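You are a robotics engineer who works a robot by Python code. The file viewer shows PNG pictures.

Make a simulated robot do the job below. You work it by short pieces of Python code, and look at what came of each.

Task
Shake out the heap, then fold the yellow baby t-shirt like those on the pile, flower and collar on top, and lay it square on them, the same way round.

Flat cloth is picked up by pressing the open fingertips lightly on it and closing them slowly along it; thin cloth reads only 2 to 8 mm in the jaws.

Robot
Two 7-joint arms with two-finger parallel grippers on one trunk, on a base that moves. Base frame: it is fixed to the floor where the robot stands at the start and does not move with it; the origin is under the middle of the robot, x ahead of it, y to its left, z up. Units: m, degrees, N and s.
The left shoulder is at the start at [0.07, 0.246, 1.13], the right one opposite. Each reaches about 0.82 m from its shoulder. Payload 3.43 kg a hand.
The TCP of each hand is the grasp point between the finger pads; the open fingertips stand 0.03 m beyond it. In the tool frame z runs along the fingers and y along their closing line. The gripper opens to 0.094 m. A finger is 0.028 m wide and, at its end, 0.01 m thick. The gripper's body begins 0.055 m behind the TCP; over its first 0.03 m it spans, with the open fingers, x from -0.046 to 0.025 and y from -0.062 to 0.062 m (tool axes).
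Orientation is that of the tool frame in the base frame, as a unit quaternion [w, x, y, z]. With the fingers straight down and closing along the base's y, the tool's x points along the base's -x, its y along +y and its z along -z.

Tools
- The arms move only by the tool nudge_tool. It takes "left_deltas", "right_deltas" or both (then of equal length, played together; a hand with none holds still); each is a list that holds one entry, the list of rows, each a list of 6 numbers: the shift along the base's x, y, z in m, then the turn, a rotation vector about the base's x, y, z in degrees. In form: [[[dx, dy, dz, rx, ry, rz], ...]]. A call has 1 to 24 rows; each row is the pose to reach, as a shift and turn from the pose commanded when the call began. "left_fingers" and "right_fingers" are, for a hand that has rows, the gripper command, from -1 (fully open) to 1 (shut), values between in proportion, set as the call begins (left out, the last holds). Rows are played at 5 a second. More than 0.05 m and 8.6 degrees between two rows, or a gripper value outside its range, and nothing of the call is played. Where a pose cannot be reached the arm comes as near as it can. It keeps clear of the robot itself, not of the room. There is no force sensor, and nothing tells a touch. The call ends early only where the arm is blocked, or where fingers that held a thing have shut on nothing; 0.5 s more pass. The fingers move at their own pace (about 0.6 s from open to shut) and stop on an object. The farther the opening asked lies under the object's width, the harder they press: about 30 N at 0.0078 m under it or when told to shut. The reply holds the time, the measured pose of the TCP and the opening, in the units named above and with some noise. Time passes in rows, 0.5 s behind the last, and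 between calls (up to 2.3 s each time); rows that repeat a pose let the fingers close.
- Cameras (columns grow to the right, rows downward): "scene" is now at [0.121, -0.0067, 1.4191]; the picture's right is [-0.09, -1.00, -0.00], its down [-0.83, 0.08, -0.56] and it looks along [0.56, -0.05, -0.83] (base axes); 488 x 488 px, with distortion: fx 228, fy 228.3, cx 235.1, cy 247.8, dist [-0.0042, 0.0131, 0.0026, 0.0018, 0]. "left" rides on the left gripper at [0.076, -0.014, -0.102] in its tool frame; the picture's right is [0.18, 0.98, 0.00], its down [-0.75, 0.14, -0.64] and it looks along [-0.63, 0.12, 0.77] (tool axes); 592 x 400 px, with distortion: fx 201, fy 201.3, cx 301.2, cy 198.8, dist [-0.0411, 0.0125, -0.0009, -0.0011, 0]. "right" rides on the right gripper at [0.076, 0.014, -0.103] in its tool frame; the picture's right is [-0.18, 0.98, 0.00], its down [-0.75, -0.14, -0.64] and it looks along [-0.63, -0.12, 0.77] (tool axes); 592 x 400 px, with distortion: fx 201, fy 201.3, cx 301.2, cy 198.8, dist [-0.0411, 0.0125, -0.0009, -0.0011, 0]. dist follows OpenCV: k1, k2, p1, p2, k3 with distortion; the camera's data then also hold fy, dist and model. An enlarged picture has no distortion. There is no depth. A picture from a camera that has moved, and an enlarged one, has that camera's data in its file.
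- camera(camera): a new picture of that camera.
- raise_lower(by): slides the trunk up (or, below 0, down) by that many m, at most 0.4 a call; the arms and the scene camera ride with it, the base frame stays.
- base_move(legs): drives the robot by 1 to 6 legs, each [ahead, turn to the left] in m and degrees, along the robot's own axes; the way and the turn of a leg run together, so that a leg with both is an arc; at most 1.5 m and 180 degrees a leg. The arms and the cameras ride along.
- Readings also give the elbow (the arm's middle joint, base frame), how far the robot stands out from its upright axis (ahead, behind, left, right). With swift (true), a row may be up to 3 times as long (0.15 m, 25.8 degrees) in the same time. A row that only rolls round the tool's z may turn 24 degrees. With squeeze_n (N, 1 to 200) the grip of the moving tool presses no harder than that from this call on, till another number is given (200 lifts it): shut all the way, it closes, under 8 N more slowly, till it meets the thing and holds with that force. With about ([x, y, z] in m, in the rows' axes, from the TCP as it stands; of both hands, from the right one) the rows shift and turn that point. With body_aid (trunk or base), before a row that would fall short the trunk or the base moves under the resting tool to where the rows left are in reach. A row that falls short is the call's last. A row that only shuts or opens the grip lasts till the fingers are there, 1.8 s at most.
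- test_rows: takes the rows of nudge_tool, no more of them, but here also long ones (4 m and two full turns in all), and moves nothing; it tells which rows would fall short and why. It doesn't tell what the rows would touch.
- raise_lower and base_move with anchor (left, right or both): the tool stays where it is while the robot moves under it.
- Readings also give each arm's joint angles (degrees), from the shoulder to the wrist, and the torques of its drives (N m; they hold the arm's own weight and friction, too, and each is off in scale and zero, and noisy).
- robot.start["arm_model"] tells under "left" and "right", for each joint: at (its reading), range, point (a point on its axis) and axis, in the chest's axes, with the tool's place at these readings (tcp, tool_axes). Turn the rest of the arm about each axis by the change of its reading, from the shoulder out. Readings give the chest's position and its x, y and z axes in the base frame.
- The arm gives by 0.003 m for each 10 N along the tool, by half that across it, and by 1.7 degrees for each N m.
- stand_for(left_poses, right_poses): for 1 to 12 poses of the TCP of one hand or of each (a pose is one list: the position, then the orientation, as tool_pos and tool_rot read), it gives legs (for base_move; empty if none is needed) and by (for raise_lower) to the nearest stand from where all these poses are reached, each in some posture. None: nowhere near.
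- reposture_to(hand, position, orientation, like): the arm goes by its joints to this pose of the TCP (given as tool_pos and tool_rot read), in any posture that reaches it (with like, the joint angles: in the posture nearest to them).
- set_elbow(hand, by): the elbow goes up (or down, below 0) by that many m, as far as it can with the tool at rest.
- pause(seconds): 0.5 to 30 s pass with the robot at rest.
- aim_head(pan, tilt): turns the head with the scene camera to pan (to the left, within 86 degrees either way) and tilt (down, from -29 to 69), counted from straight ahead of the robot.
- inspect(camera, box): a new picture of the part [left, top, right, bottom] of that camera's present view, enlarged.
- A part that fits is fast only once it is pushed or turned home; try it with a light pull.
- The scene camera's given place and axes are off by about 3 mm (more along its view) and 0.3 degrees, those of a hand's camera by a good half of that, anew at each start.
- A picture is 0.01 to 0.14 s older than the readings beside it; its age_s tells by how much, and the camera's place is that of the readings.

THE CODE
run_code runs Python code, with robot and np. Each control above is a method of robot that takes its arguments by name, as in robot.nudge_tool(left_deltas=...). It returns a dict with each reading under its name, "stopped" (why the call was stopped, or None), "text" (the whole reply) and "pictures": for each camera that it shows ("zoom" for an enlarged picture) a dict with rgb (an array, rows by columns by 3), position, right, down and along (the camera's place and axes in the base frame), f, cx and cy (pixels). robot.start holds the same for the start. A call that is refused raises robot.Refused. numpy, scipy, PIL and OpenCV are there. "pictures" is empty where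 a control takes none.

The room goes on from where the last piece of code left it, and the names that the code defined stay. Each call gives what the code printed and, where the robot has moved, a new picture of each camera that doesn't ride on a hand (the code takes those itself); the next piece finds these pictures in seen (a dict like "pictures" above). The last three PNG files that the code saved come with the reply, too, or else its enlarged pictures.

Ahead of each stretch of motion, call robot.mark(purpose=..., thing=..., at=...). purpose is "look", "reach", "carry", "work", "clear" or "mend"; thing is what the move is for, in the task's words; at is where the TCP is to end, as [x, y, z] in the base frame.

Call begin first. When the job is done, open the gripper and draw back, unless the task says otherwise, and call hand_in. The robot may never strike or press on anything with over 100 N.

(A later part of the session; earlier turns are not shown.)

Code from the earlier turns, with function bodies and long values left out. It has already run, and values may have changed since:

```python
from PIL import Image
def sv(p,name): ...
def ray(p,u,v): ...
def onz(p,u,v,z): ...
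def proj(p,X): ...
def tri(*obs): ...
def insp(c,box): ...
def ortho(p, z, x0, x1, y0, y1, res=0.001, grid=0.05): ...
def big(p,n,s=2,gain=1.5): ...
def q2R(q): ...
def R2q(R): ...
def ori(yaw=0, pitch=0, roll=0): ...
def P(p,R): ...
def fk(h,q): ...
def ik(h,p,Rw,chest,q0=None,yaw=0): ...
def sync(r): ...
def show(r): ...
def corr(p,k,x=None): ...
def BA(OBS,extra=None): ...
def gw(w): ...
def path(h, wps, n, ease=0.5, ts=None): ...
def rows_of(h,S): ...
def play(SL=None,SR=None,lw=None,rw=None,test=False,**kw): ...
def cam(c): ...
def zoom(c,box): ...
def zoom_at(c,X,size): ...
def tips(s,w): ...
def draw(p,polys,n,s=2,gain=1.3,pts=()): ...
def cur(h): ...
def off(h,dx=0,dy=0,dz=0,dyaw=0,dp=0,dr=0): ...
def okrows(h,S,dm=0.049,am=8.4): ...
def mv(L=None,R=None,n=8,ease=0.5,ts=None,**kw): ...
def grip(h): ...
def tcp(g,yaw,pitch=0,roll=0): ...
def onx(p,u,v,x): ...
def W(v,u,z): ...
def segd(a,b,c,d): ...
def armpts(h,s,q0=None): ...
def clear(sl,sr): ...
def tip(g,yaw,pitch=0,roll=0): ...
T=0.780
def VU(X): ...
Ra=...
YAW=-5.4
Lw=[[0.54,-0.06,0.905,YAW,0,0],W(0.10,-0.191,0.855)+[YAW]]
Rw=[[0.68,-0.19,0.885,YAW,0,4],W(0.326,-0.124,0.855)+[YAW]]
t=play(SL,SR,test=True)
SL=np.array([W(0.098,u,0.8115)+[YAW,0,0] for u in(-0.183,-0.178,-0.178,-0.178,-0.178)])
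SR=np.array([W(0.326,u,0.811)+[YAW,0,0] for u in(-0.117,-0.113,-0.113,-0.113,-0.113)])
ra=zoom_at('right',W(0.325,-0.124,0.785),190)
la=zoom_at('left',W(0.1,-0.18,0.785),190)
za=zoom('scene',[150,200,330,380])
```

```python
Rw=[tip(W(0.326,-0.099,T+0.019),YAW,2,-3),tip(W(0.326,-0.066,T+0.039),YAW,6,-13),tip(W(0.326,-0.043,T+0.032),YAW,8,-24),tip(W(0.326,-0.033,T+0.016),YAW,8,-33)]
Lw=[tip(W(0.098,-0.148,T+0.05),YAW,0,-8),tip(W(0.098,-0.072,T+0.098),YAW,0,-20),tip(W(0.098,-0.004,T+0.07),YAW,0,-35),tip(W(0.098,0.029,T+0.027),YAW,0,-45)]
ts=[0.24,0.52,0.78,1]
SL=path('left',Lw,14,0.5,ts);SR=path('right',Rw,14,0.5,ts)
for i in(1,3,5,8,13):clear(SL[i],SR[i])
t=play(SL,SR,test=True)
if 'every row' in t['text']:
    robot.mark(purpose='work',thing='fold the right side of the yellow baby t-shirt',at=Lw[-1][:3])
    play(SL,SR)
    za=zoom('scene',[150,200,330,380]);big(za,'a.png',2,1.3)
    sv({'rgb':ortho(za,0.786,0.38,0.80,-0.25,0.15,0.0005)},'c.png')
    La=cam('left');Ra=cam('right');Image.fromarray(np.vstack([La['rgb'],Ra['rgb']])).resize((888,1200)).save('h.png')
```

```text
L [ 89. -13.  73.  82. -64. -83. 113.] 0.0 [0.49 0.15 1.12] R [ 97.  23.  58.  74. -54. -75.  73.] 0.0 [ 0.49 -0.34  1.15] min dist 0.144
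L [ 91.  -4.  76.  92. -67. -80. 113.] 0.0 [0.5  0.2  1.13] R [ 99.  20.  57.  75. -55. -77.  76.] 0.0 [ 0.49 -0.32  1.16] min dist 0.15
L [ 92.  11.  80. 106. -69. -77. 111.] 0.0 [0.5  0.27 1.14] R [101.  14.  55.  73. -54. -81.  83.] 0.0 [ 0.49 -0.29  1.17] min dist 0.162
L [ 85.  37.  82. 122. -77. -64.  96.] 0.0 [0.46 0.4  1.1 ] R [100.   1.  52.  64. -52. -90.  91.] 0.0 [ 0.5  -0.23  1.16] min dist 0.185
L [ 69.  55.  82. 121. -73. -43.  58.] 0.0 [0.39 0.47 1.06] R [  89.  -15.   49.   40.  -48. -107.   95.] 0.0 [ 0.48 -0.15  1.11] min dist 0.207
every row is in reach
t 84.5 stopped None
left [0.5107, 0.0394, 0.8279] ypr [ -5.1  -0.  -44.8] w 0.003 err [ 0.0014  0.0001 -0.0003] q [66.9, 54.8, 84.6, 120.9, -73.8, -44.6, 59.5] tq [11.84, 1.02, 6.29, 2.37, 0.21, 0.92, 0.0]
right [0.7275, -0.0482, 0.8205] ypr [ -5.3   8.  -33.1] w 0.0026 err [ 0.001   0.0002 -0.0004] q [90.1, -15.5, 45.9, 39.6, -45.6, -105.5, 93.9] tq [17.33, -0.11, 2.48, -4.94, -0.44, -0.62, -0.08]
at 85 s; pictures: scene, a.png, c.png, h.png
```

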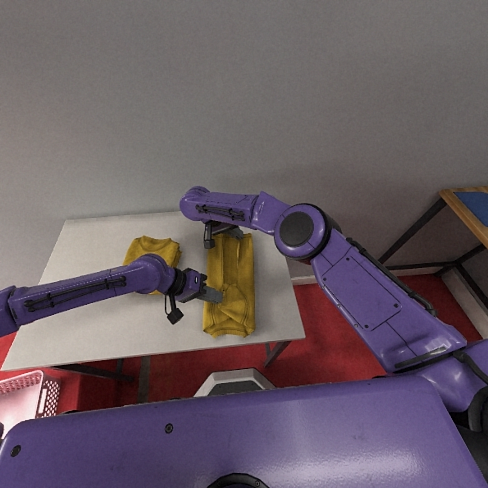

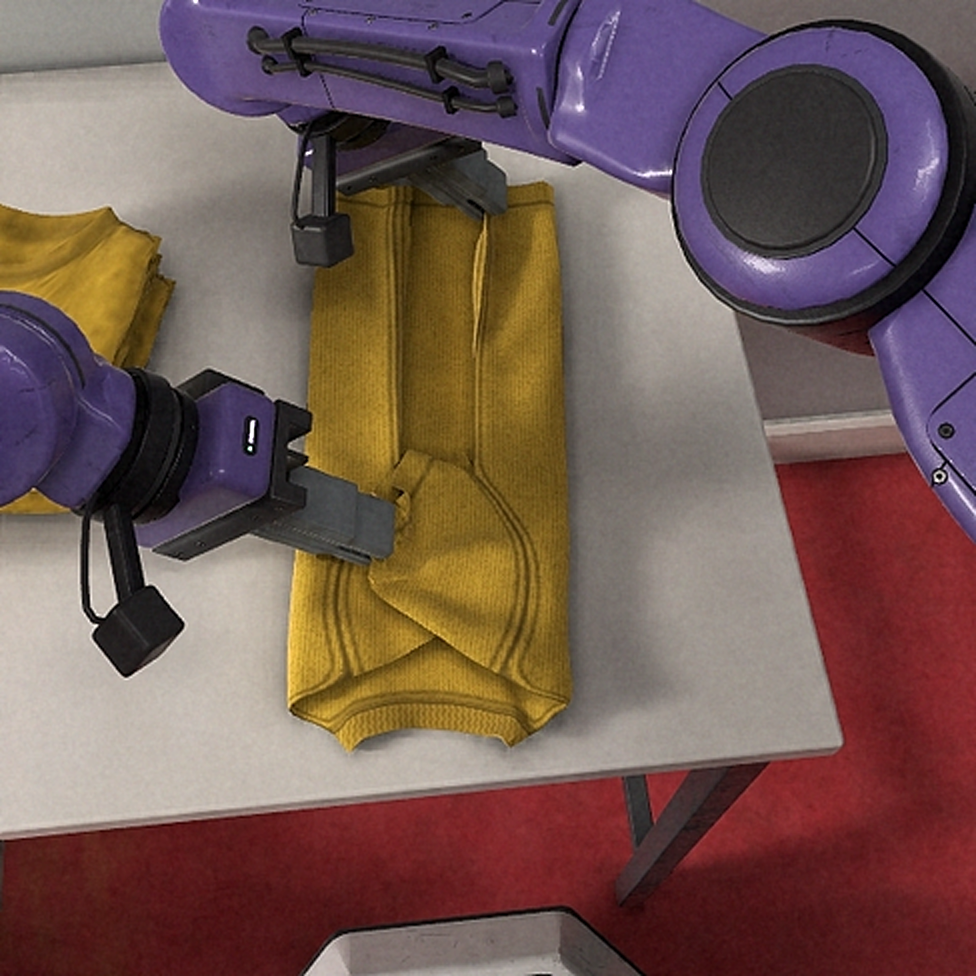

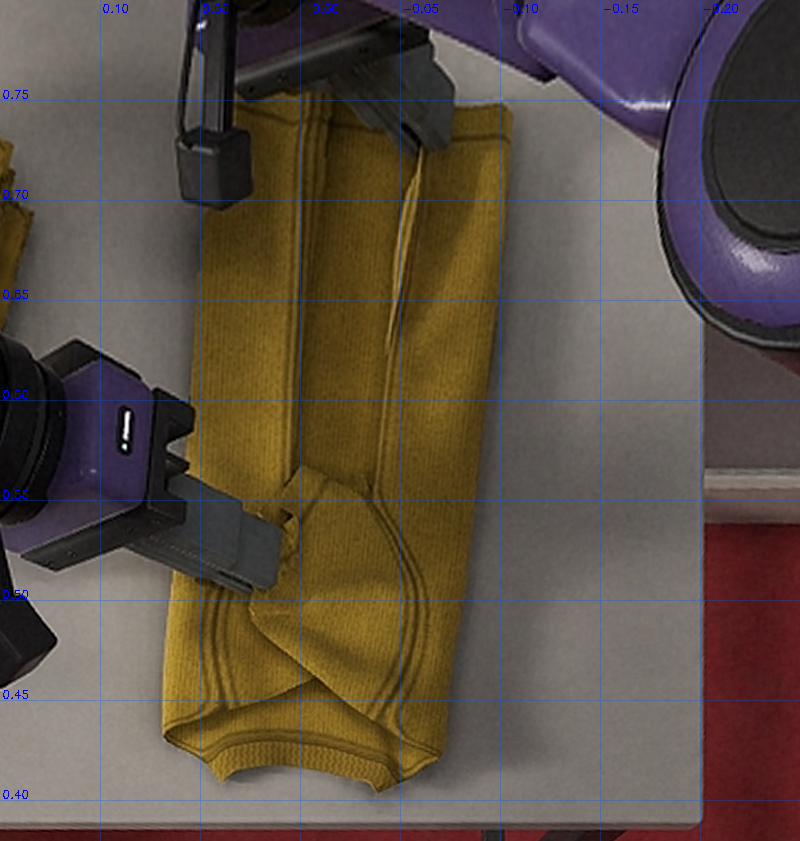

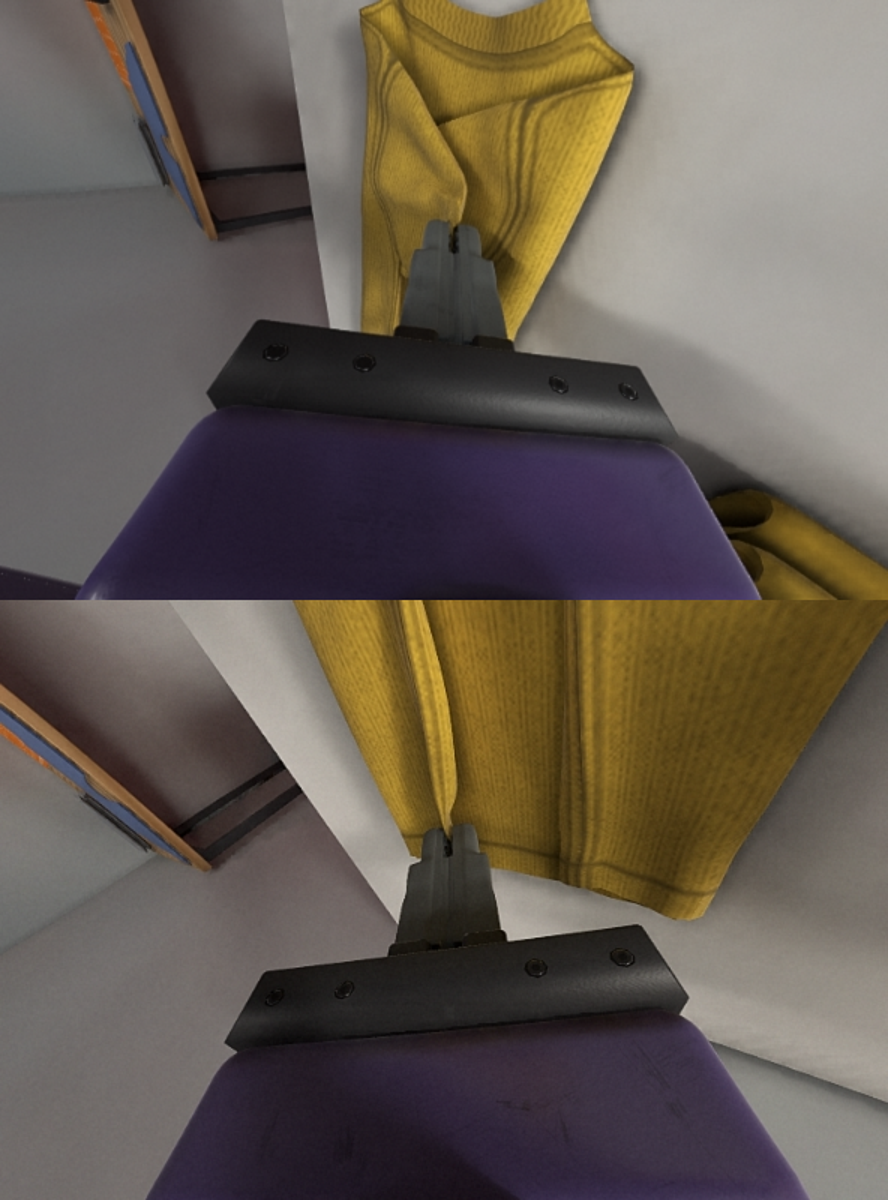

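```python
robot.mark(purpose='clear',thing='right flap of the yellow baby t-shirt',at=[0.47,0.12,0.89])
Lw=[tip(W(0.098,0.07,T+0.062),YAW,0,-42),[0.47,0.135,0.895,-50,6,-12],W(0.024,0.075,0.875)+[YAW-90,8,0]]
Rw=[tip(W(0.322,-0.008,T+0.05),YAW,8,-28),[0.58,-0.12,0.905,40,8,-8],W(0.024,-0.075,0.875)+[YAW+90,8,0]]
SL=np.vstack([[cur('left')],path('left',Lw,19,0.4,[0.2,0.6,1])])
SR=np.vstack([[cur('right')],path('right',Rw,19,0.4,[0.2,0.6,1])])
print(okrows('left',SL),okrows('right',SR))
for i in(3,7,11,15,19):clear(SL[i],SR[i])
t=play(SL,SR,test=True)
if 'every row' in t['text']:
    play(SL[:5],SR[:5],lw=0.02,rw=0.02)
    robot.mark(purpose='reach',thing='shoulder corners of the yellow baby t-shirt',at=Lw[-1][:3])
    play(SL[5:],SR[5:],lw=0.05,rw=0.05)
    za=zoom('scene',[150,200,330,380]);big(za,'a.png',2,1.3)
    la=zoom_at('left',W(0.03,0.055,0.79),170);ra=zoom_at('right',W(0.03,-0.055,0.79),170)
    draw(la,tips(W(0.024,0.061,0.813)+[YAW-90,8],0.05),'b.png',1.5);draw(ra,tips(W(0.024,-0.059,0.813)+[YAW+90,8],0.05),'c.png',1.5)
```

```text
False False
L [ 70.  60.  86. 124. -68. -49.  58.] 0.0 [0.37 0.48 1.07] R [  93.  -16.   48.   41.  -44. -106.   95.] 0.0 [ 0.48 -0.15  1.13] min dist 0.21
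L [ 77.  64.  86. 128. -62. -66.  59.] 0.0 [0.36 0.49 1.09] R [106.   4.  55.  77. -54. -93.  92.] 0.0 [ 0.49 -0.24  1.2 ] min dist 0.226
L [ 86.  62.  83. 136. -64. -88.  49.] 0.0 [0.37 0.49 1.12] R [107.  42.  66. 121. -73. -85.  65.] 0.0 [ 0.44 -0.42  1.19] min dist 0.278
L [ 88.  56.  80. 140. -71. -90.  35.] 0.0 [0.4  0.47 1.12] R [102.  50.  69. 136. -74. -83.  44.] 0.0 [ 0.41 -0.45  1.16] min dist 0.228
L [ 88.  45.  78. 138. -75. -88.  25.] 0.0 [0.44 0.43 1.12] R [ 97.  45.  69. 142. -78. -81.  37.] 0.2 [ 0.44 -0.43  1.15] min dist 0.15
every row is in reach
t 86.3 stopped None
left [0.5142, 0.0742, 0.8604] ypr [ -5.4   0.  -42.6] w 0.02 err [ 0.0012  0.0001 -0.0004] q [71.9, 61.6, 85.4, 124.8, -66.4, -50.9, 58.4] tq [12.09, 0.88, 6.26, 2.36, 0.36, 0.81, -0.04]
right [0.7259, -0.0257, 0.8517] ypr [ -5.2   8.1 -28.8] w 0.0196 err [ 0.0009  0.0001 -0.0003] q [95.3, -14.7, 48.5, 44.0, -42.8, -104.4, 94.3] tq [17.94, 1.4, 3.2, -4.76, -0.28, -0.51, -0.09]
Traceback (most recent call last):
  File "code52", line 13, in <module>
    play(SL[5:],SR[5:],lw=0.05,rw=0.05)
    ~~~~^^^^^^^^^^^^^^^^^^^^^^^^^^^^^^^
  File "code14", line 26, in play
    r=robot.nudge_tool(**a,**kw)
Refused: row 4 steps farther than a row can; nothing moved
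at 86 s; pictures: scene
```

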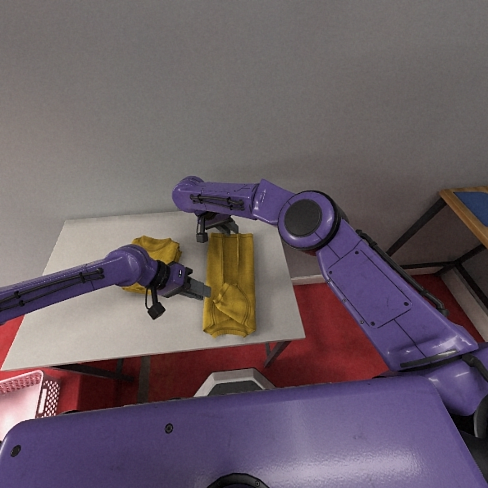

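```python
zs=zoom('scene',[170,220,295,345]);big(zs,'a.png',2,1.3)
Lw=[[0.475,0.125,0.89,-48,4,-19],W(0.024,0.072,0.868)+[YAW-90,8,0]]
Rw=[[0.58,-0.10,0.90,40,8,-13],W(0.024,-0.072,0.868)+[YAW+90,8,0]]
t=mv(Lw,Rw,n=14,ease=0.3,ts=[0.5,1],test=True)
if 'every row' in t['text']:
    mv(Lw,Rw,n=14,ease=0.3,ts=[0.5,1],lw=0.05,rw=0.05)
    la=zoom_at('left',W(0.03,0.055,0.79),170);ra=zoom_at('right',W(0.03,-0.055,0.79),170)
    draw(la,tips(W(0.024,0.061,0.813)+[YAW-90,8],0.05),'b.png',1.5);draw(ra,tips(W(0.024,-0.059,0.813)+[YAW+90,8],0.05),'c.png',1.5)
```

```text
every row is in reach
t 89.7 stopped None
left [0.4387, 0.0678, 0.8674] ypr [-95.3   8.   -0.1] w 0.05 err [ 0.001  -0.0001 -0.0006] q [79.9, 44.5, 83.2, 137.2, -77.0, -93.2, 26.2] tq [10.85, -0.92, 6.04, 1.34, -0.14, 0.5, -0.12]
right [0.4247, -0.0754, 0.8676] ypr [84.4  8.  -0.1] w 0.0496 err [ 0.0006  0.     -0.0004] q [107.9, 38.9, 58.8, 141.3, -79.9, -69.8, 35.9] tq [9.87, -0.51, 4.95, -0.44, -0.07, 0.03, -0.09]
at 90 s; pictures: scene, a.png, b.png, c.png
```

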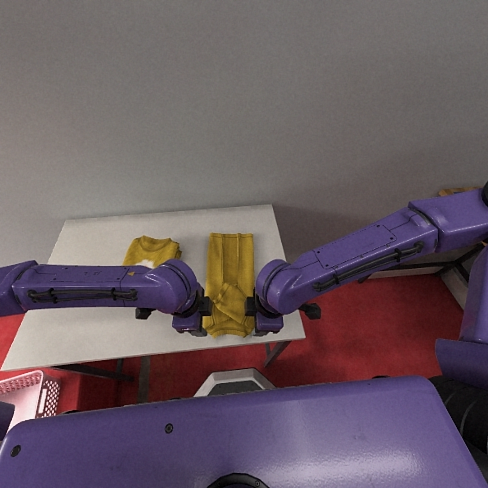

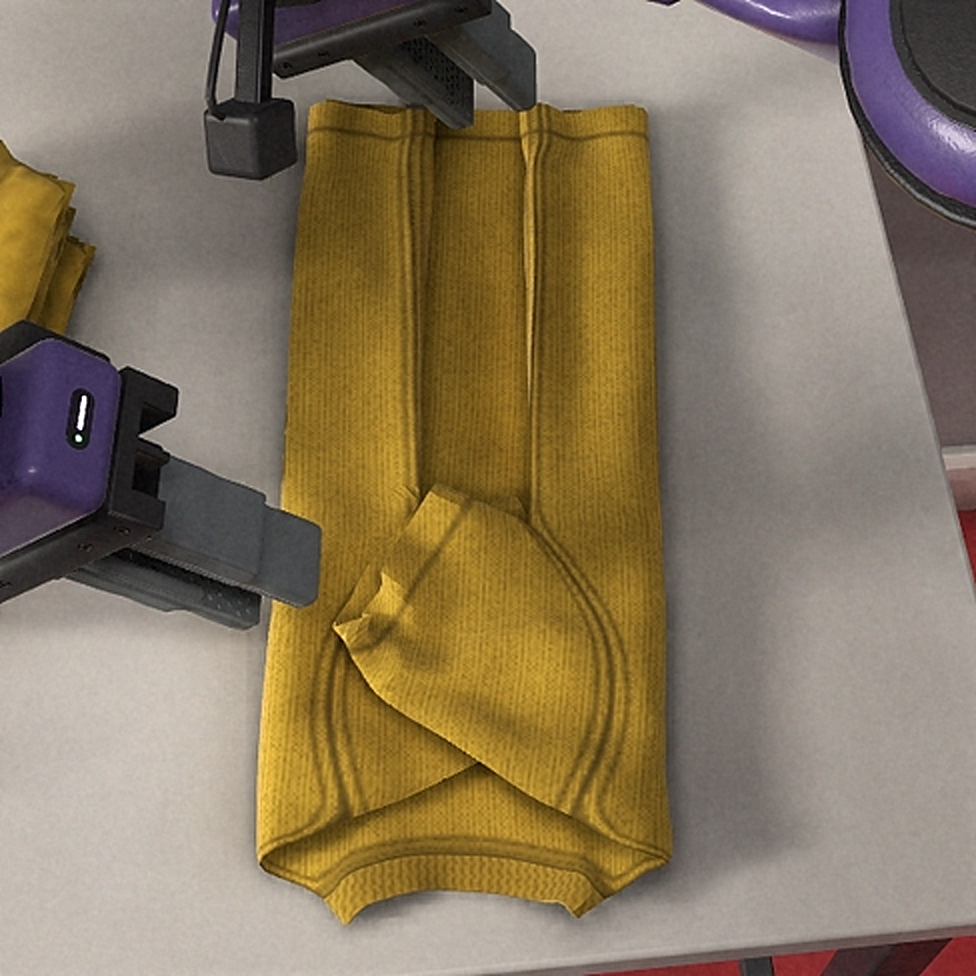

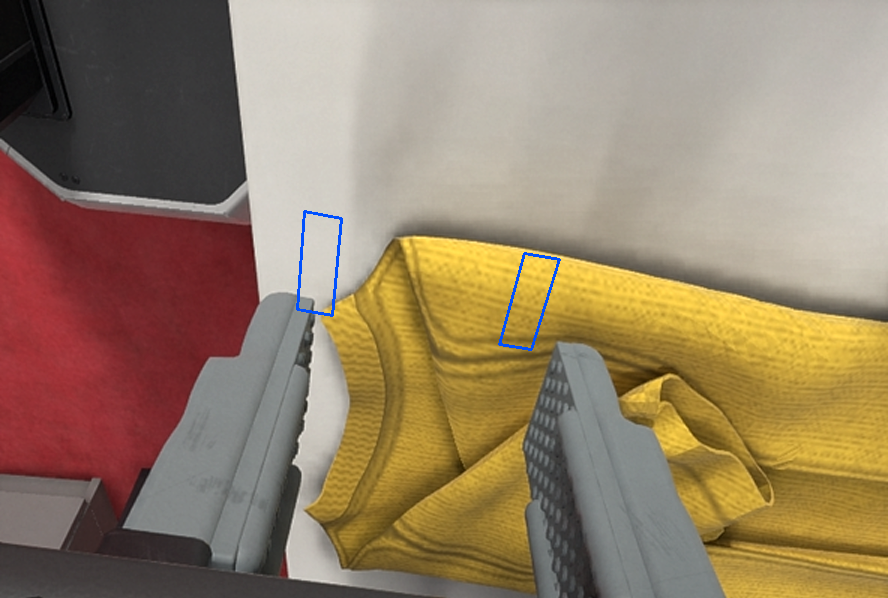

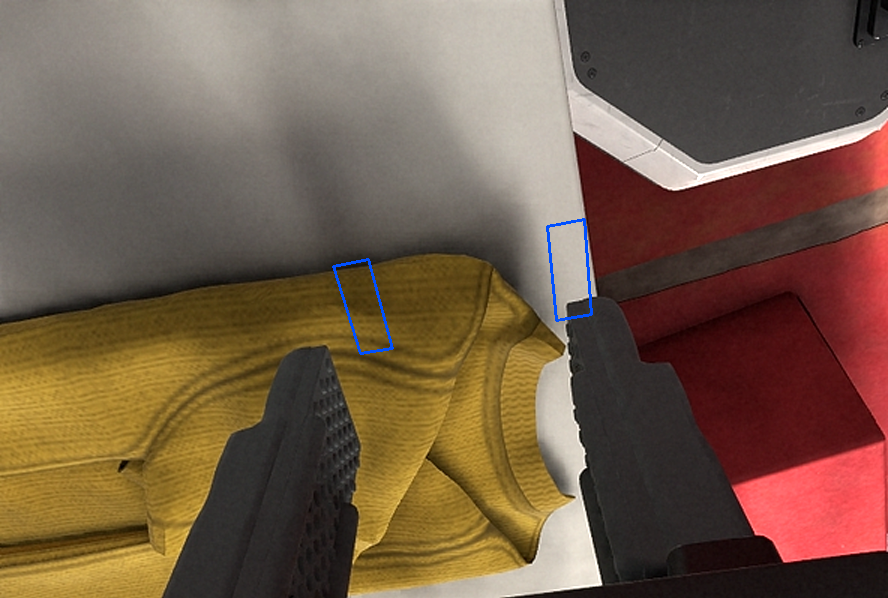

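```python
Lw=[tip(W(0.025,0.060,0.7835),YAW-90,6,3)];Rw=[tip(W(0.025,-0.057,0.7835),YAW+90,6,-3)]
t=mv(Lw,Rw,n=5,ease=0.8,test=True)
if 'every row' in t['text']:
    mv(Lw,Rw,n=5,ease=0.8)
    la=zoom_at('left',W(0.03,0.055,0.79),190);big(la,'a.png',1.2,1.3)
    robot.mark(purpose='work',thing='pinch the shoulder corners of the yellow baby t-shirt',at=Lw[-1][:3])
    SL=np.array([tip(W(0.033,0.060,0.7835),YAW-90,6,3)]*6);SR=np.array([tip(W(0.033,-0.057,0.7835),YAW+90,6,-3)]*6)
    play(SL,SR,lw=0,rw=0,squeeze_n=20)
    la=zoom_at('left',W(0.03,0.055,0.79),190);ra=zoom_at('right',W(0.03,-0.055,0.79),190)
    Image.fromarray(np.clip(np.vstack([la['rgb'],ra['rgb']])*1.4,0,255).astype(np.uint8)).resize((888,1197)).save('b.png')
    zs=zoom('scene',[170,220,295,345]);big(zs,'c.png',2,1.3)
```

```text
every row is in reach
t 91.2 stopped None
left [0.437, 0.0588, 0.8137] ypr [-95.4   5.9   3.3] w 0.05 err [ 0.0007 -0.0003  0.0004] q [73.5, 40.2, 78.2, 133.9, -90.9, -92.2, 29.4] tq [10.47, -0.66, 4.65, 2.04, -0.15, 0.46, -0.03]
right [0.4254, -0.0636, 0.8133] ypr [84.7  6.1 -2.9] w 0.0496 err [ 0.0007 -0.      0.    ] q [100.2, 30.9, 55.2, 136.3, -92.7, -69.4, 43.9] tq [9.93, -0.43, 4.8, 0.73, -0.13, -0.04, 0.01]
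t 93.6 stopped None
left [0.4453, 0.0584, 0.8146] ypr [-95.5   5.9   3.3] w 0.0059 err [0.0011 0.     0.0013] q [74.3, 40.0, 78.3, 132.6, -89.9, -91.6, 27.9] tq [10.6, 0.1, 3.76, 2.37, -0.05, 0.3, -0.08]
right [0.4332, -0.0638, 0.8135] ypr [84.8  6.2 -3.3] w 0.0044 err [0.0006 0.0005 0.0002] q [100.6, 31.1, 55.1, 135.4, -92.4, -68.8, 42.3] tq [10.24, -0.3, 3.88, 1.22, 0.08, -0.27, -0.01]
at 94 s; pictures: scene, a.png, b.png, c.png
```

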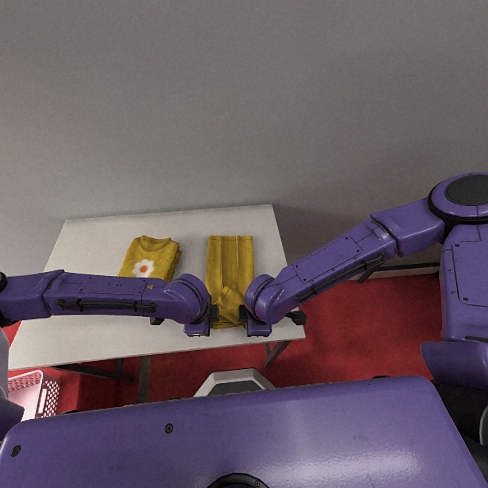

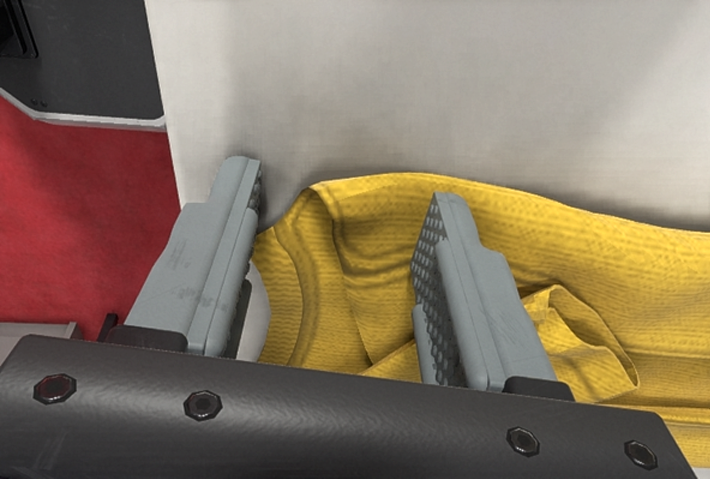

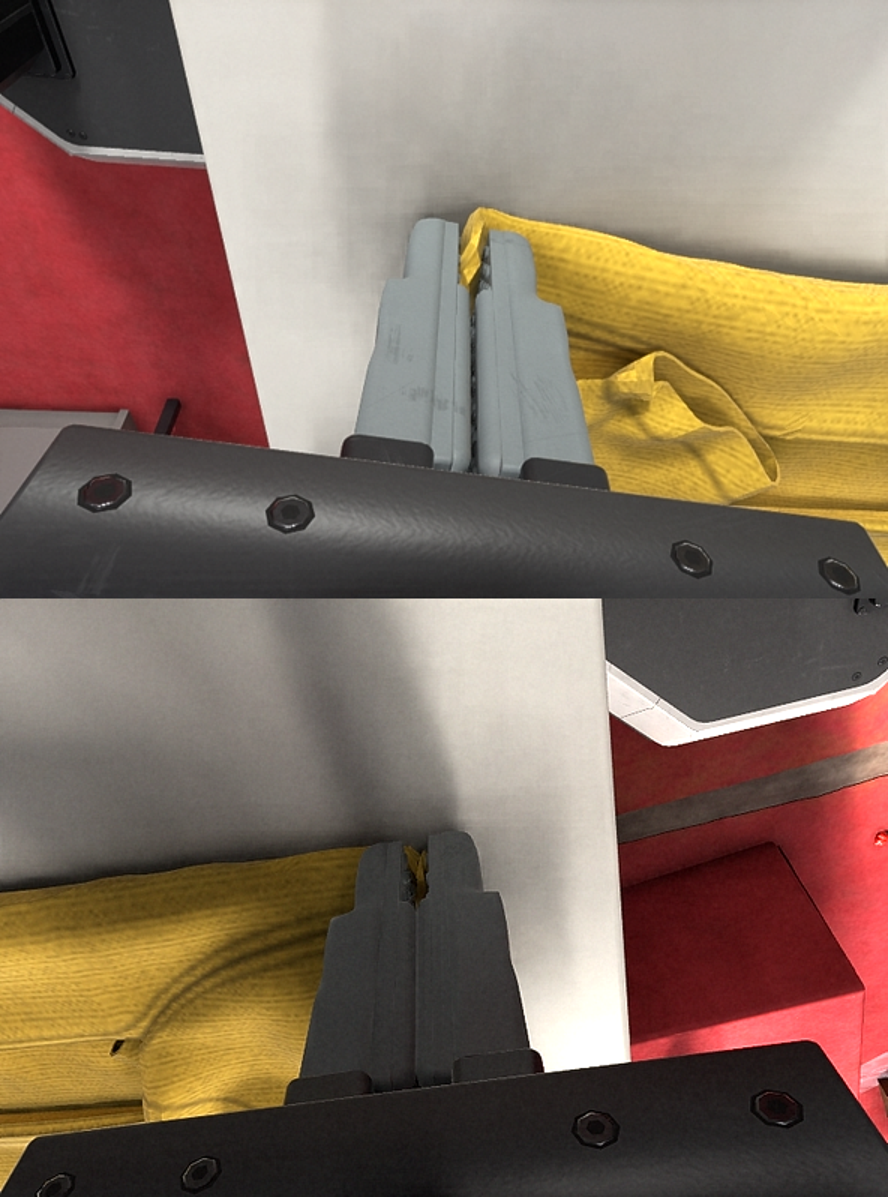

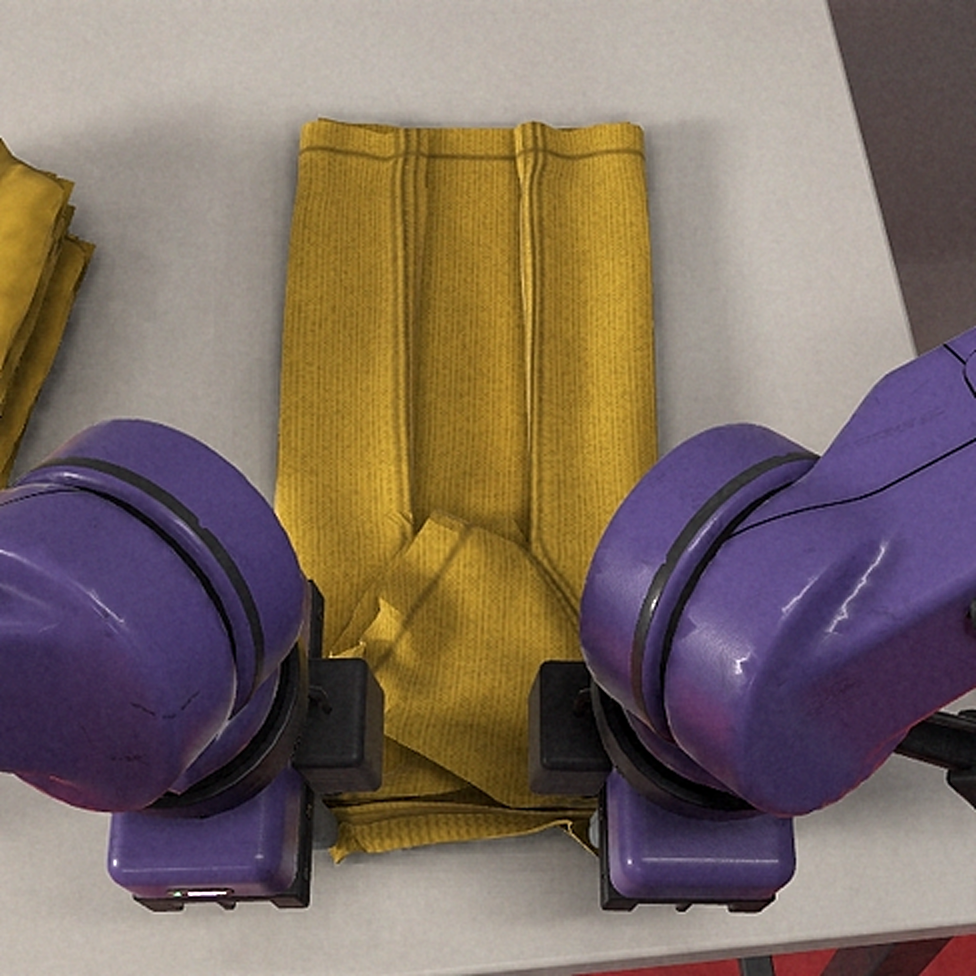

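```python
for nm,uv in dict(hemL=(302,124),hemR=(643,125),midL=(276,470),midR=(657,440)).items():
    X=onz(zs,uv[0]/2,uv[1]/2,0.788);print(nm,X.round(3),VU(X))
vh=VU(onz(zs,470/2,127/2,0.785))[0];print('hem v',vh)
ve=vh-0.03;vc=(0.033+ve)/2;Rr=(ve-0.033)/2
Lw=[];Rw=[]
for ang,h_,rl in((35,0.058,0),(65,0.105,-4),(95,0.122,-9),(125,0.104,-15),(155,0.06,-21),(180,0.028,-25)):
    v=vc-Rr*np.cos(np.radians(ang));s=ang/180
    Lw.append(tip(W(v,0.060+0.002*s,T+h_),YAW-90,6+4*s,rl));Rw.append(tip(W(v,-0.057+0.002*s,T+h_),YAW+90,6+4*s,-rl))
SL=path('left',Lw,18,0.5);SR=path('right',Rw,18,0.5)
print(okrows('left',SL),okrows('right',SR))
for i in(3,8,13,17):clear(SL[i],SR[i])
t=play(SL,SR,test=True)
```

```text
hemL [0.748 0.043 0.788] [0.335  0.0767]
hemR [ 0.732 -0.107  0.788] [ 0.3336 -0.0743]
midL [0.579 0.059 0.788] [0.1659 0.0761]
midR [ 0.578 -0.091  0.788] [ 0.1784 -0.073 ]
hem v 0.3352
True True
L [ 81.  40.  85. 130. -72. -95.  23.] 0.0 [0.45 0.41 1.09] R [107.  37.  62. 134. -73. -72.  29.] 0.0 [ 0.45 -0.4   1.19] min dist 0.124
L [  86.   32.   93.  103.  -50. -106.    8.] 0.0 [0.47 0.38 1.11] R [104.  38.  73. 110. -47. -87.   7.] 0.0 [ 0.45 -0.4   1.18] min dist 0.125
L [  79.   11.   99.   55.  -43. -122.  -10.] 0.0 [0.5  0.27 1.08] R [  89.   24.   81.   69.  -35. -104.  -10.] 0.0 [ 0.49 -0.34  1.12] min dist 0.126
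L [  78.  -11.   97.   11.  -43. -123.  -33.] 9.0 [0.48 0.16 1.07] R [  78.    9.   89.   38.  -34. -116.  -20.] 0.0 [ 0.49 -0.26  1.07] min dist 0.129
left hand would fall short: row 17, 18 (row 17: the arm is stretched; short by 0.007 m and 1.0 degrees; no clear posture reaches the last pose from here; it does with the base 0.1 m ahead and 0.0 to the left; it does with the tool turned by [-3.0, -29.0, 5.0] degrees about the base axes; with body_aid the robot looks for a place from which the rows are in reach)
at 94 s; pictures: scene
```

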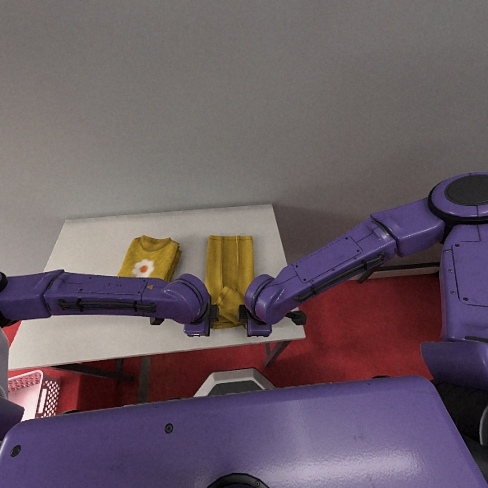

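```python
Lw=[];Rw=[]
for ang,h_,rl in((35,0.058,0),(65,0.105,-4),(95,0.122,-9),(125,0.104,-15),(155,0.06,-21),(180,0.028,-25)):
    v=vc-Rr*np.cos(np.radians(ang));s=ang/180
    Lw.append(tip(W(v,0.060+0.001*s,T+h_),YAW-90,6+4*s,rl*0.68));Rw.append(tip(W(v,-0.057+0.001*s,T+h_),YAW+90,6+2*s,-rl*0.8))
SL=path('left',Lw,18,0.5);SR=path('right',Rw,18,0.5)
t=play(SL,SR,test=True)
if 'every row' in t['text']:
    robot.mark(purpose='work',thing='fold the yellow baby t-shirt in half',at=Lw[-1][:3])
    play(SL,SR)
    zs=zoom('scene',[170,200,295,325]);big(zs,'a.png',2,1.3)
    La=cam('left');Ra=cam('right');Image.fromarray(np.vstack([La['rgb'],Ra['rgb']])).resize((888,1200)).save('h.png')
```

```text
every row is in reach
t 97.8 stopped None
left [0.7264, 0.0346, 0.8361] ypr [-95.4   9.7 -16.8] w 0.0056 err [ 0.0006 -0.     -0.0002] q [77.6, 0.9, 93.1, 34.8, -46.4, -112.2, -27.0] tq [20.5, -1.79, 3.34, 0.39, -0.09, 0.28, -0.11]
right [0.7165, -0.0909, 0.8353] ypr [84.4  8.  19.8] w 0.0044 err [ 0.0011 -0.0001 -0.0006] q [86.9, 12.8, 70.7, 49.1, -28.9, -100.9, -23.3] tq [18.24, -0.11, 4.78, -2.42, 0.28, -0.3, -0.1]
at 98 s; pictures: scene, a.png, h.png
```

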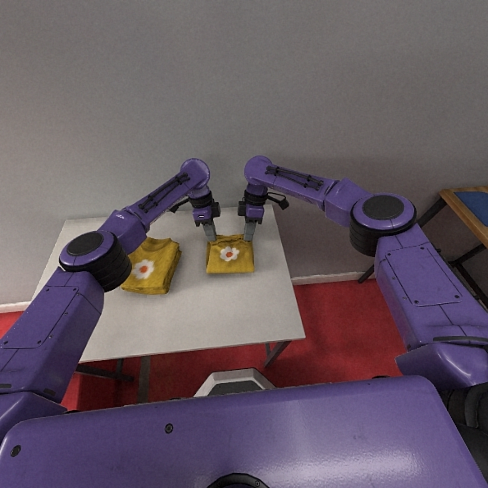

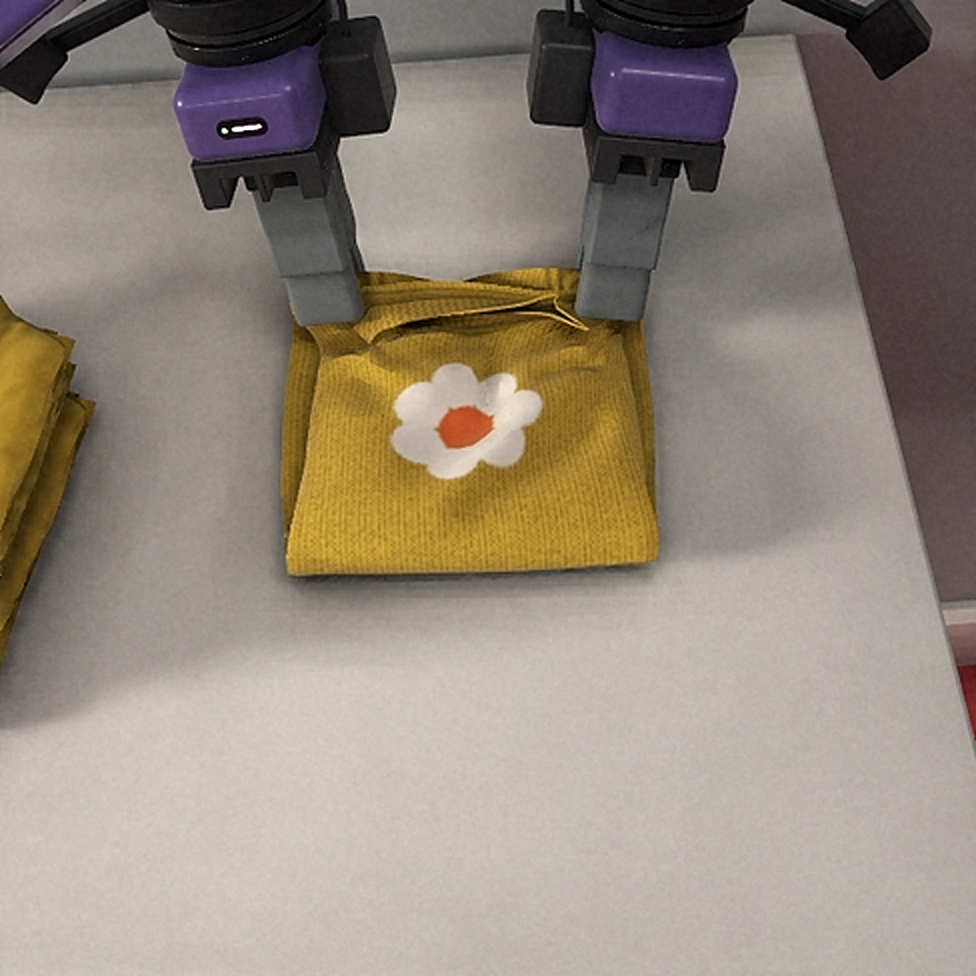

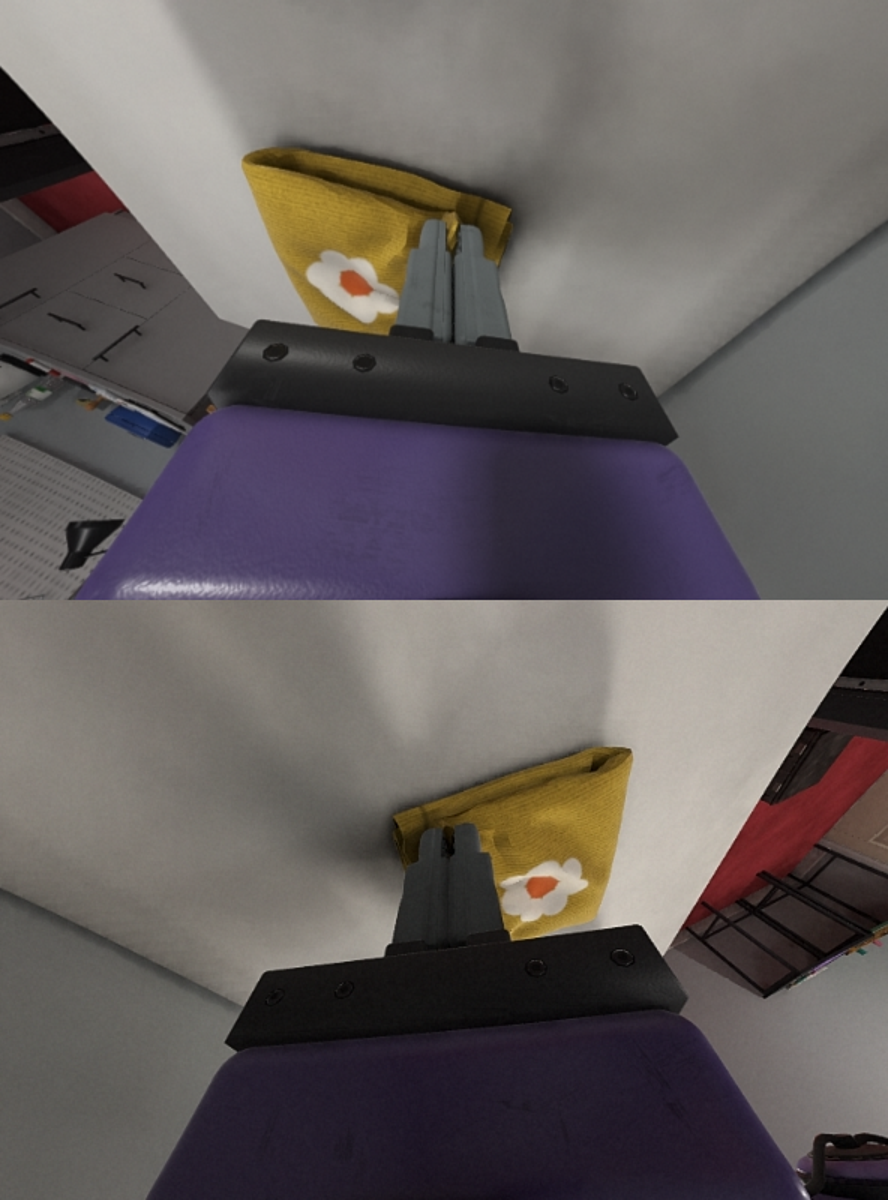

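```python
zc=zoom('scene',[200,215,262,277]);big(zc,'a.png',2,1.3)
la=zoom('left',[150,85,370,233]);ra=zoom('right',[230,85,450,233])
big(la,'b.png',2,1.4);big(ra,'c.png',2,1.4)
for nm,uv in dict(foldL=(288,573),foldR=(658,560)).items():
    X=onz(zs,uv[0]/2,uv[1]/2,0.792);print(nm,X.round(3),VU(X))
for p,uv in((La,(243/1.5,160/1.5)),(Ra,(633/1.5,152/1.5))):print(VU(onz(p,*uv,0.792)))
for p,uv in((La,(513/1.5,208/1.5)),(Ra,(393/1.5,218/1.5))):print('hem',VU(onz(p,*uv,0.786)))
print('flower',tri((zs,467/2,427/2),(La,356/1.5,283/1.5),(Ra,542/1.5,287/1.5)))
```

```text
foldL [0.601 0.053 0.792] [0.1875 0.0727]
foldR [ 0.592 -0.093  0.792] [ 0.1927 -0.0738]
[0.1715 0.0636]
[ 0.1866 -0.0673]
hem [0.3298 0.079 ]
hem [ 0.33   -0.0707]
flower (array([ 0.65360086, -0.02134303,  0.80432387]), [0.0012, 0.0017, 0.0014])
at 98 s; pictures: a.png, b.png, c.png
```

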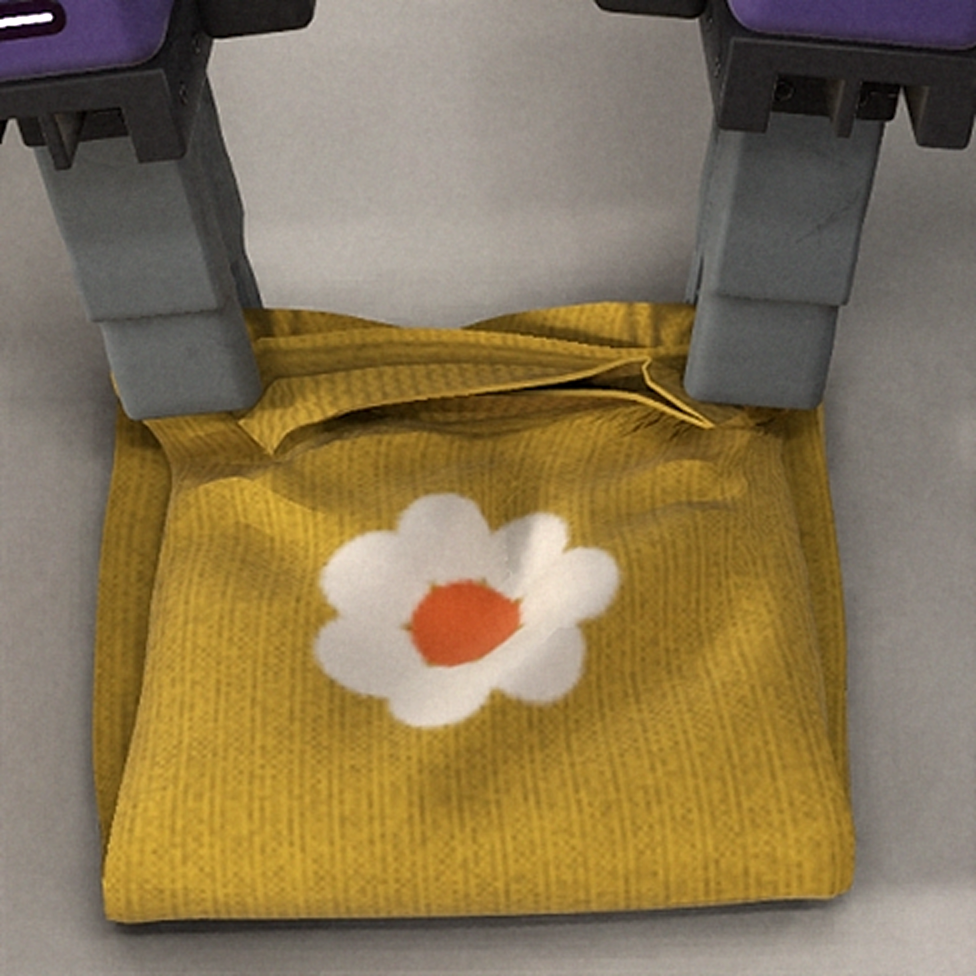

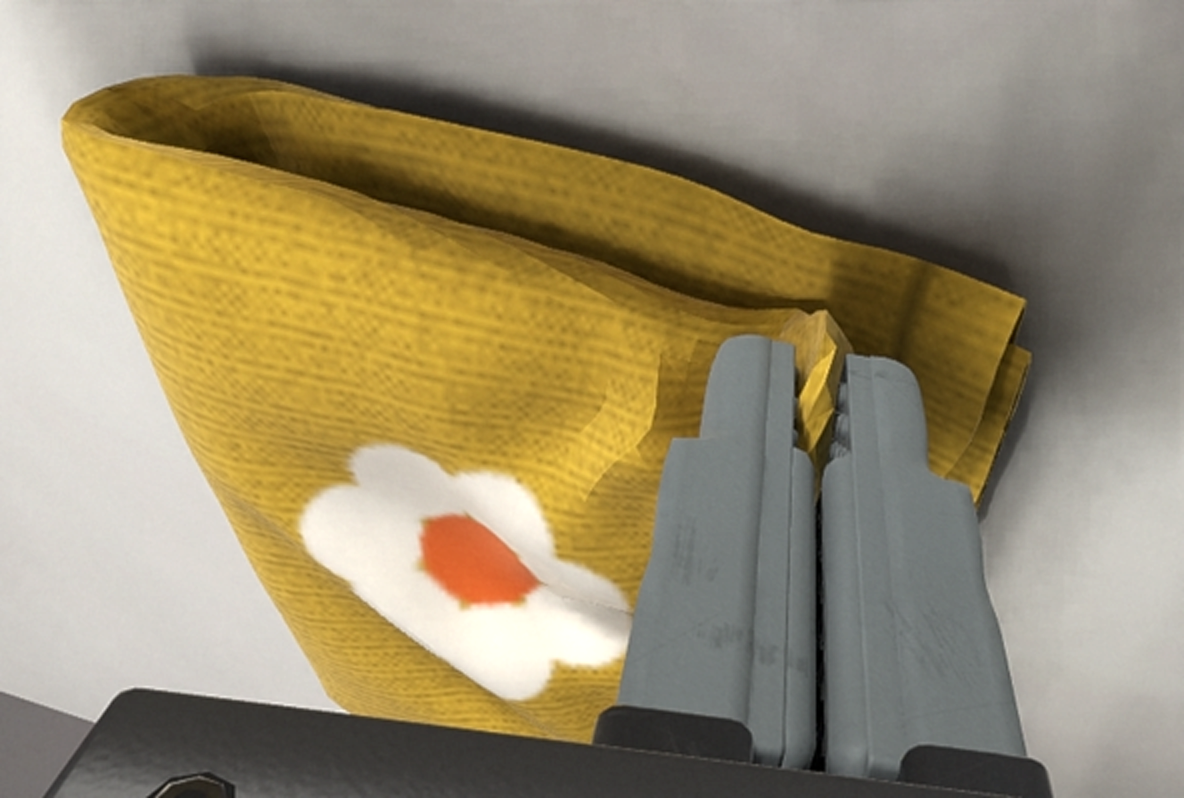

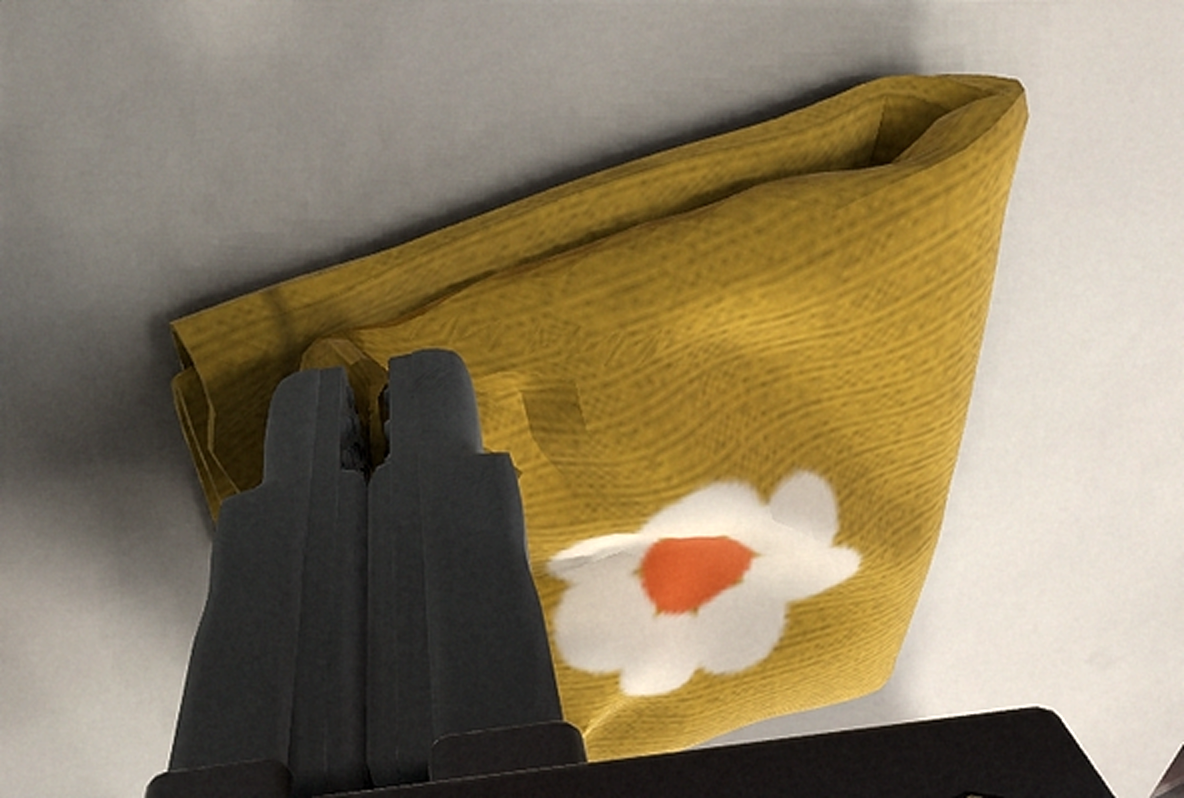

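```python
robot.mark(purpose='clear',thing='shoulders of the yellow baby t-shirt',at=cur('left')[:3])
SL=np.array([tip(W(ve+0.006,0.061,T+0.031),YAW-90,10,-13)]*2);SR=np.array([tip(W(ve+0.006,-0.056,T+0.031),YAW+90,8,15)]*2)
play(SL,SR,lw=0.03,rw=0.03)
zc=zoom('scene',[200,215,262,277]);big(zc,'a.png',2,1.3)
la=zoom('left',[150,85,370,233]);ra=zoom('right',[230,85,450,233])
big(la,'b.png',1.5,1.4);big(ra,'c.png',1.5,1.4)
```

```text
t 99.2 stopped None
left [0.731, 0.034, 0.8391] ypr [-95.5   9.8 -13.2] w 0.0303 err [ 0.0012 -0.0004 -0.0007] q [78.2, 4.2, 92.3, 41.1, -49.4, -107.5, -26.3] tq [21.28, -1.11, 4.59, 0.27, 0.14, 0.44, -0.09]
right [0.7202, -0.091, 0.8391] ypr [84.6  8.  15.1] w 0.0296 err [ 0.0013  0.0003 -0.0006] q [89.1, 15.6, 69.7, 55.6, -34.1, -94.3, -23.0] tq [19.19, 0.61, 5.44, -1.79, 0.16, -0.07, -0.07]
at 100 s; pictures: scene, a.png, b.png, c.png
```

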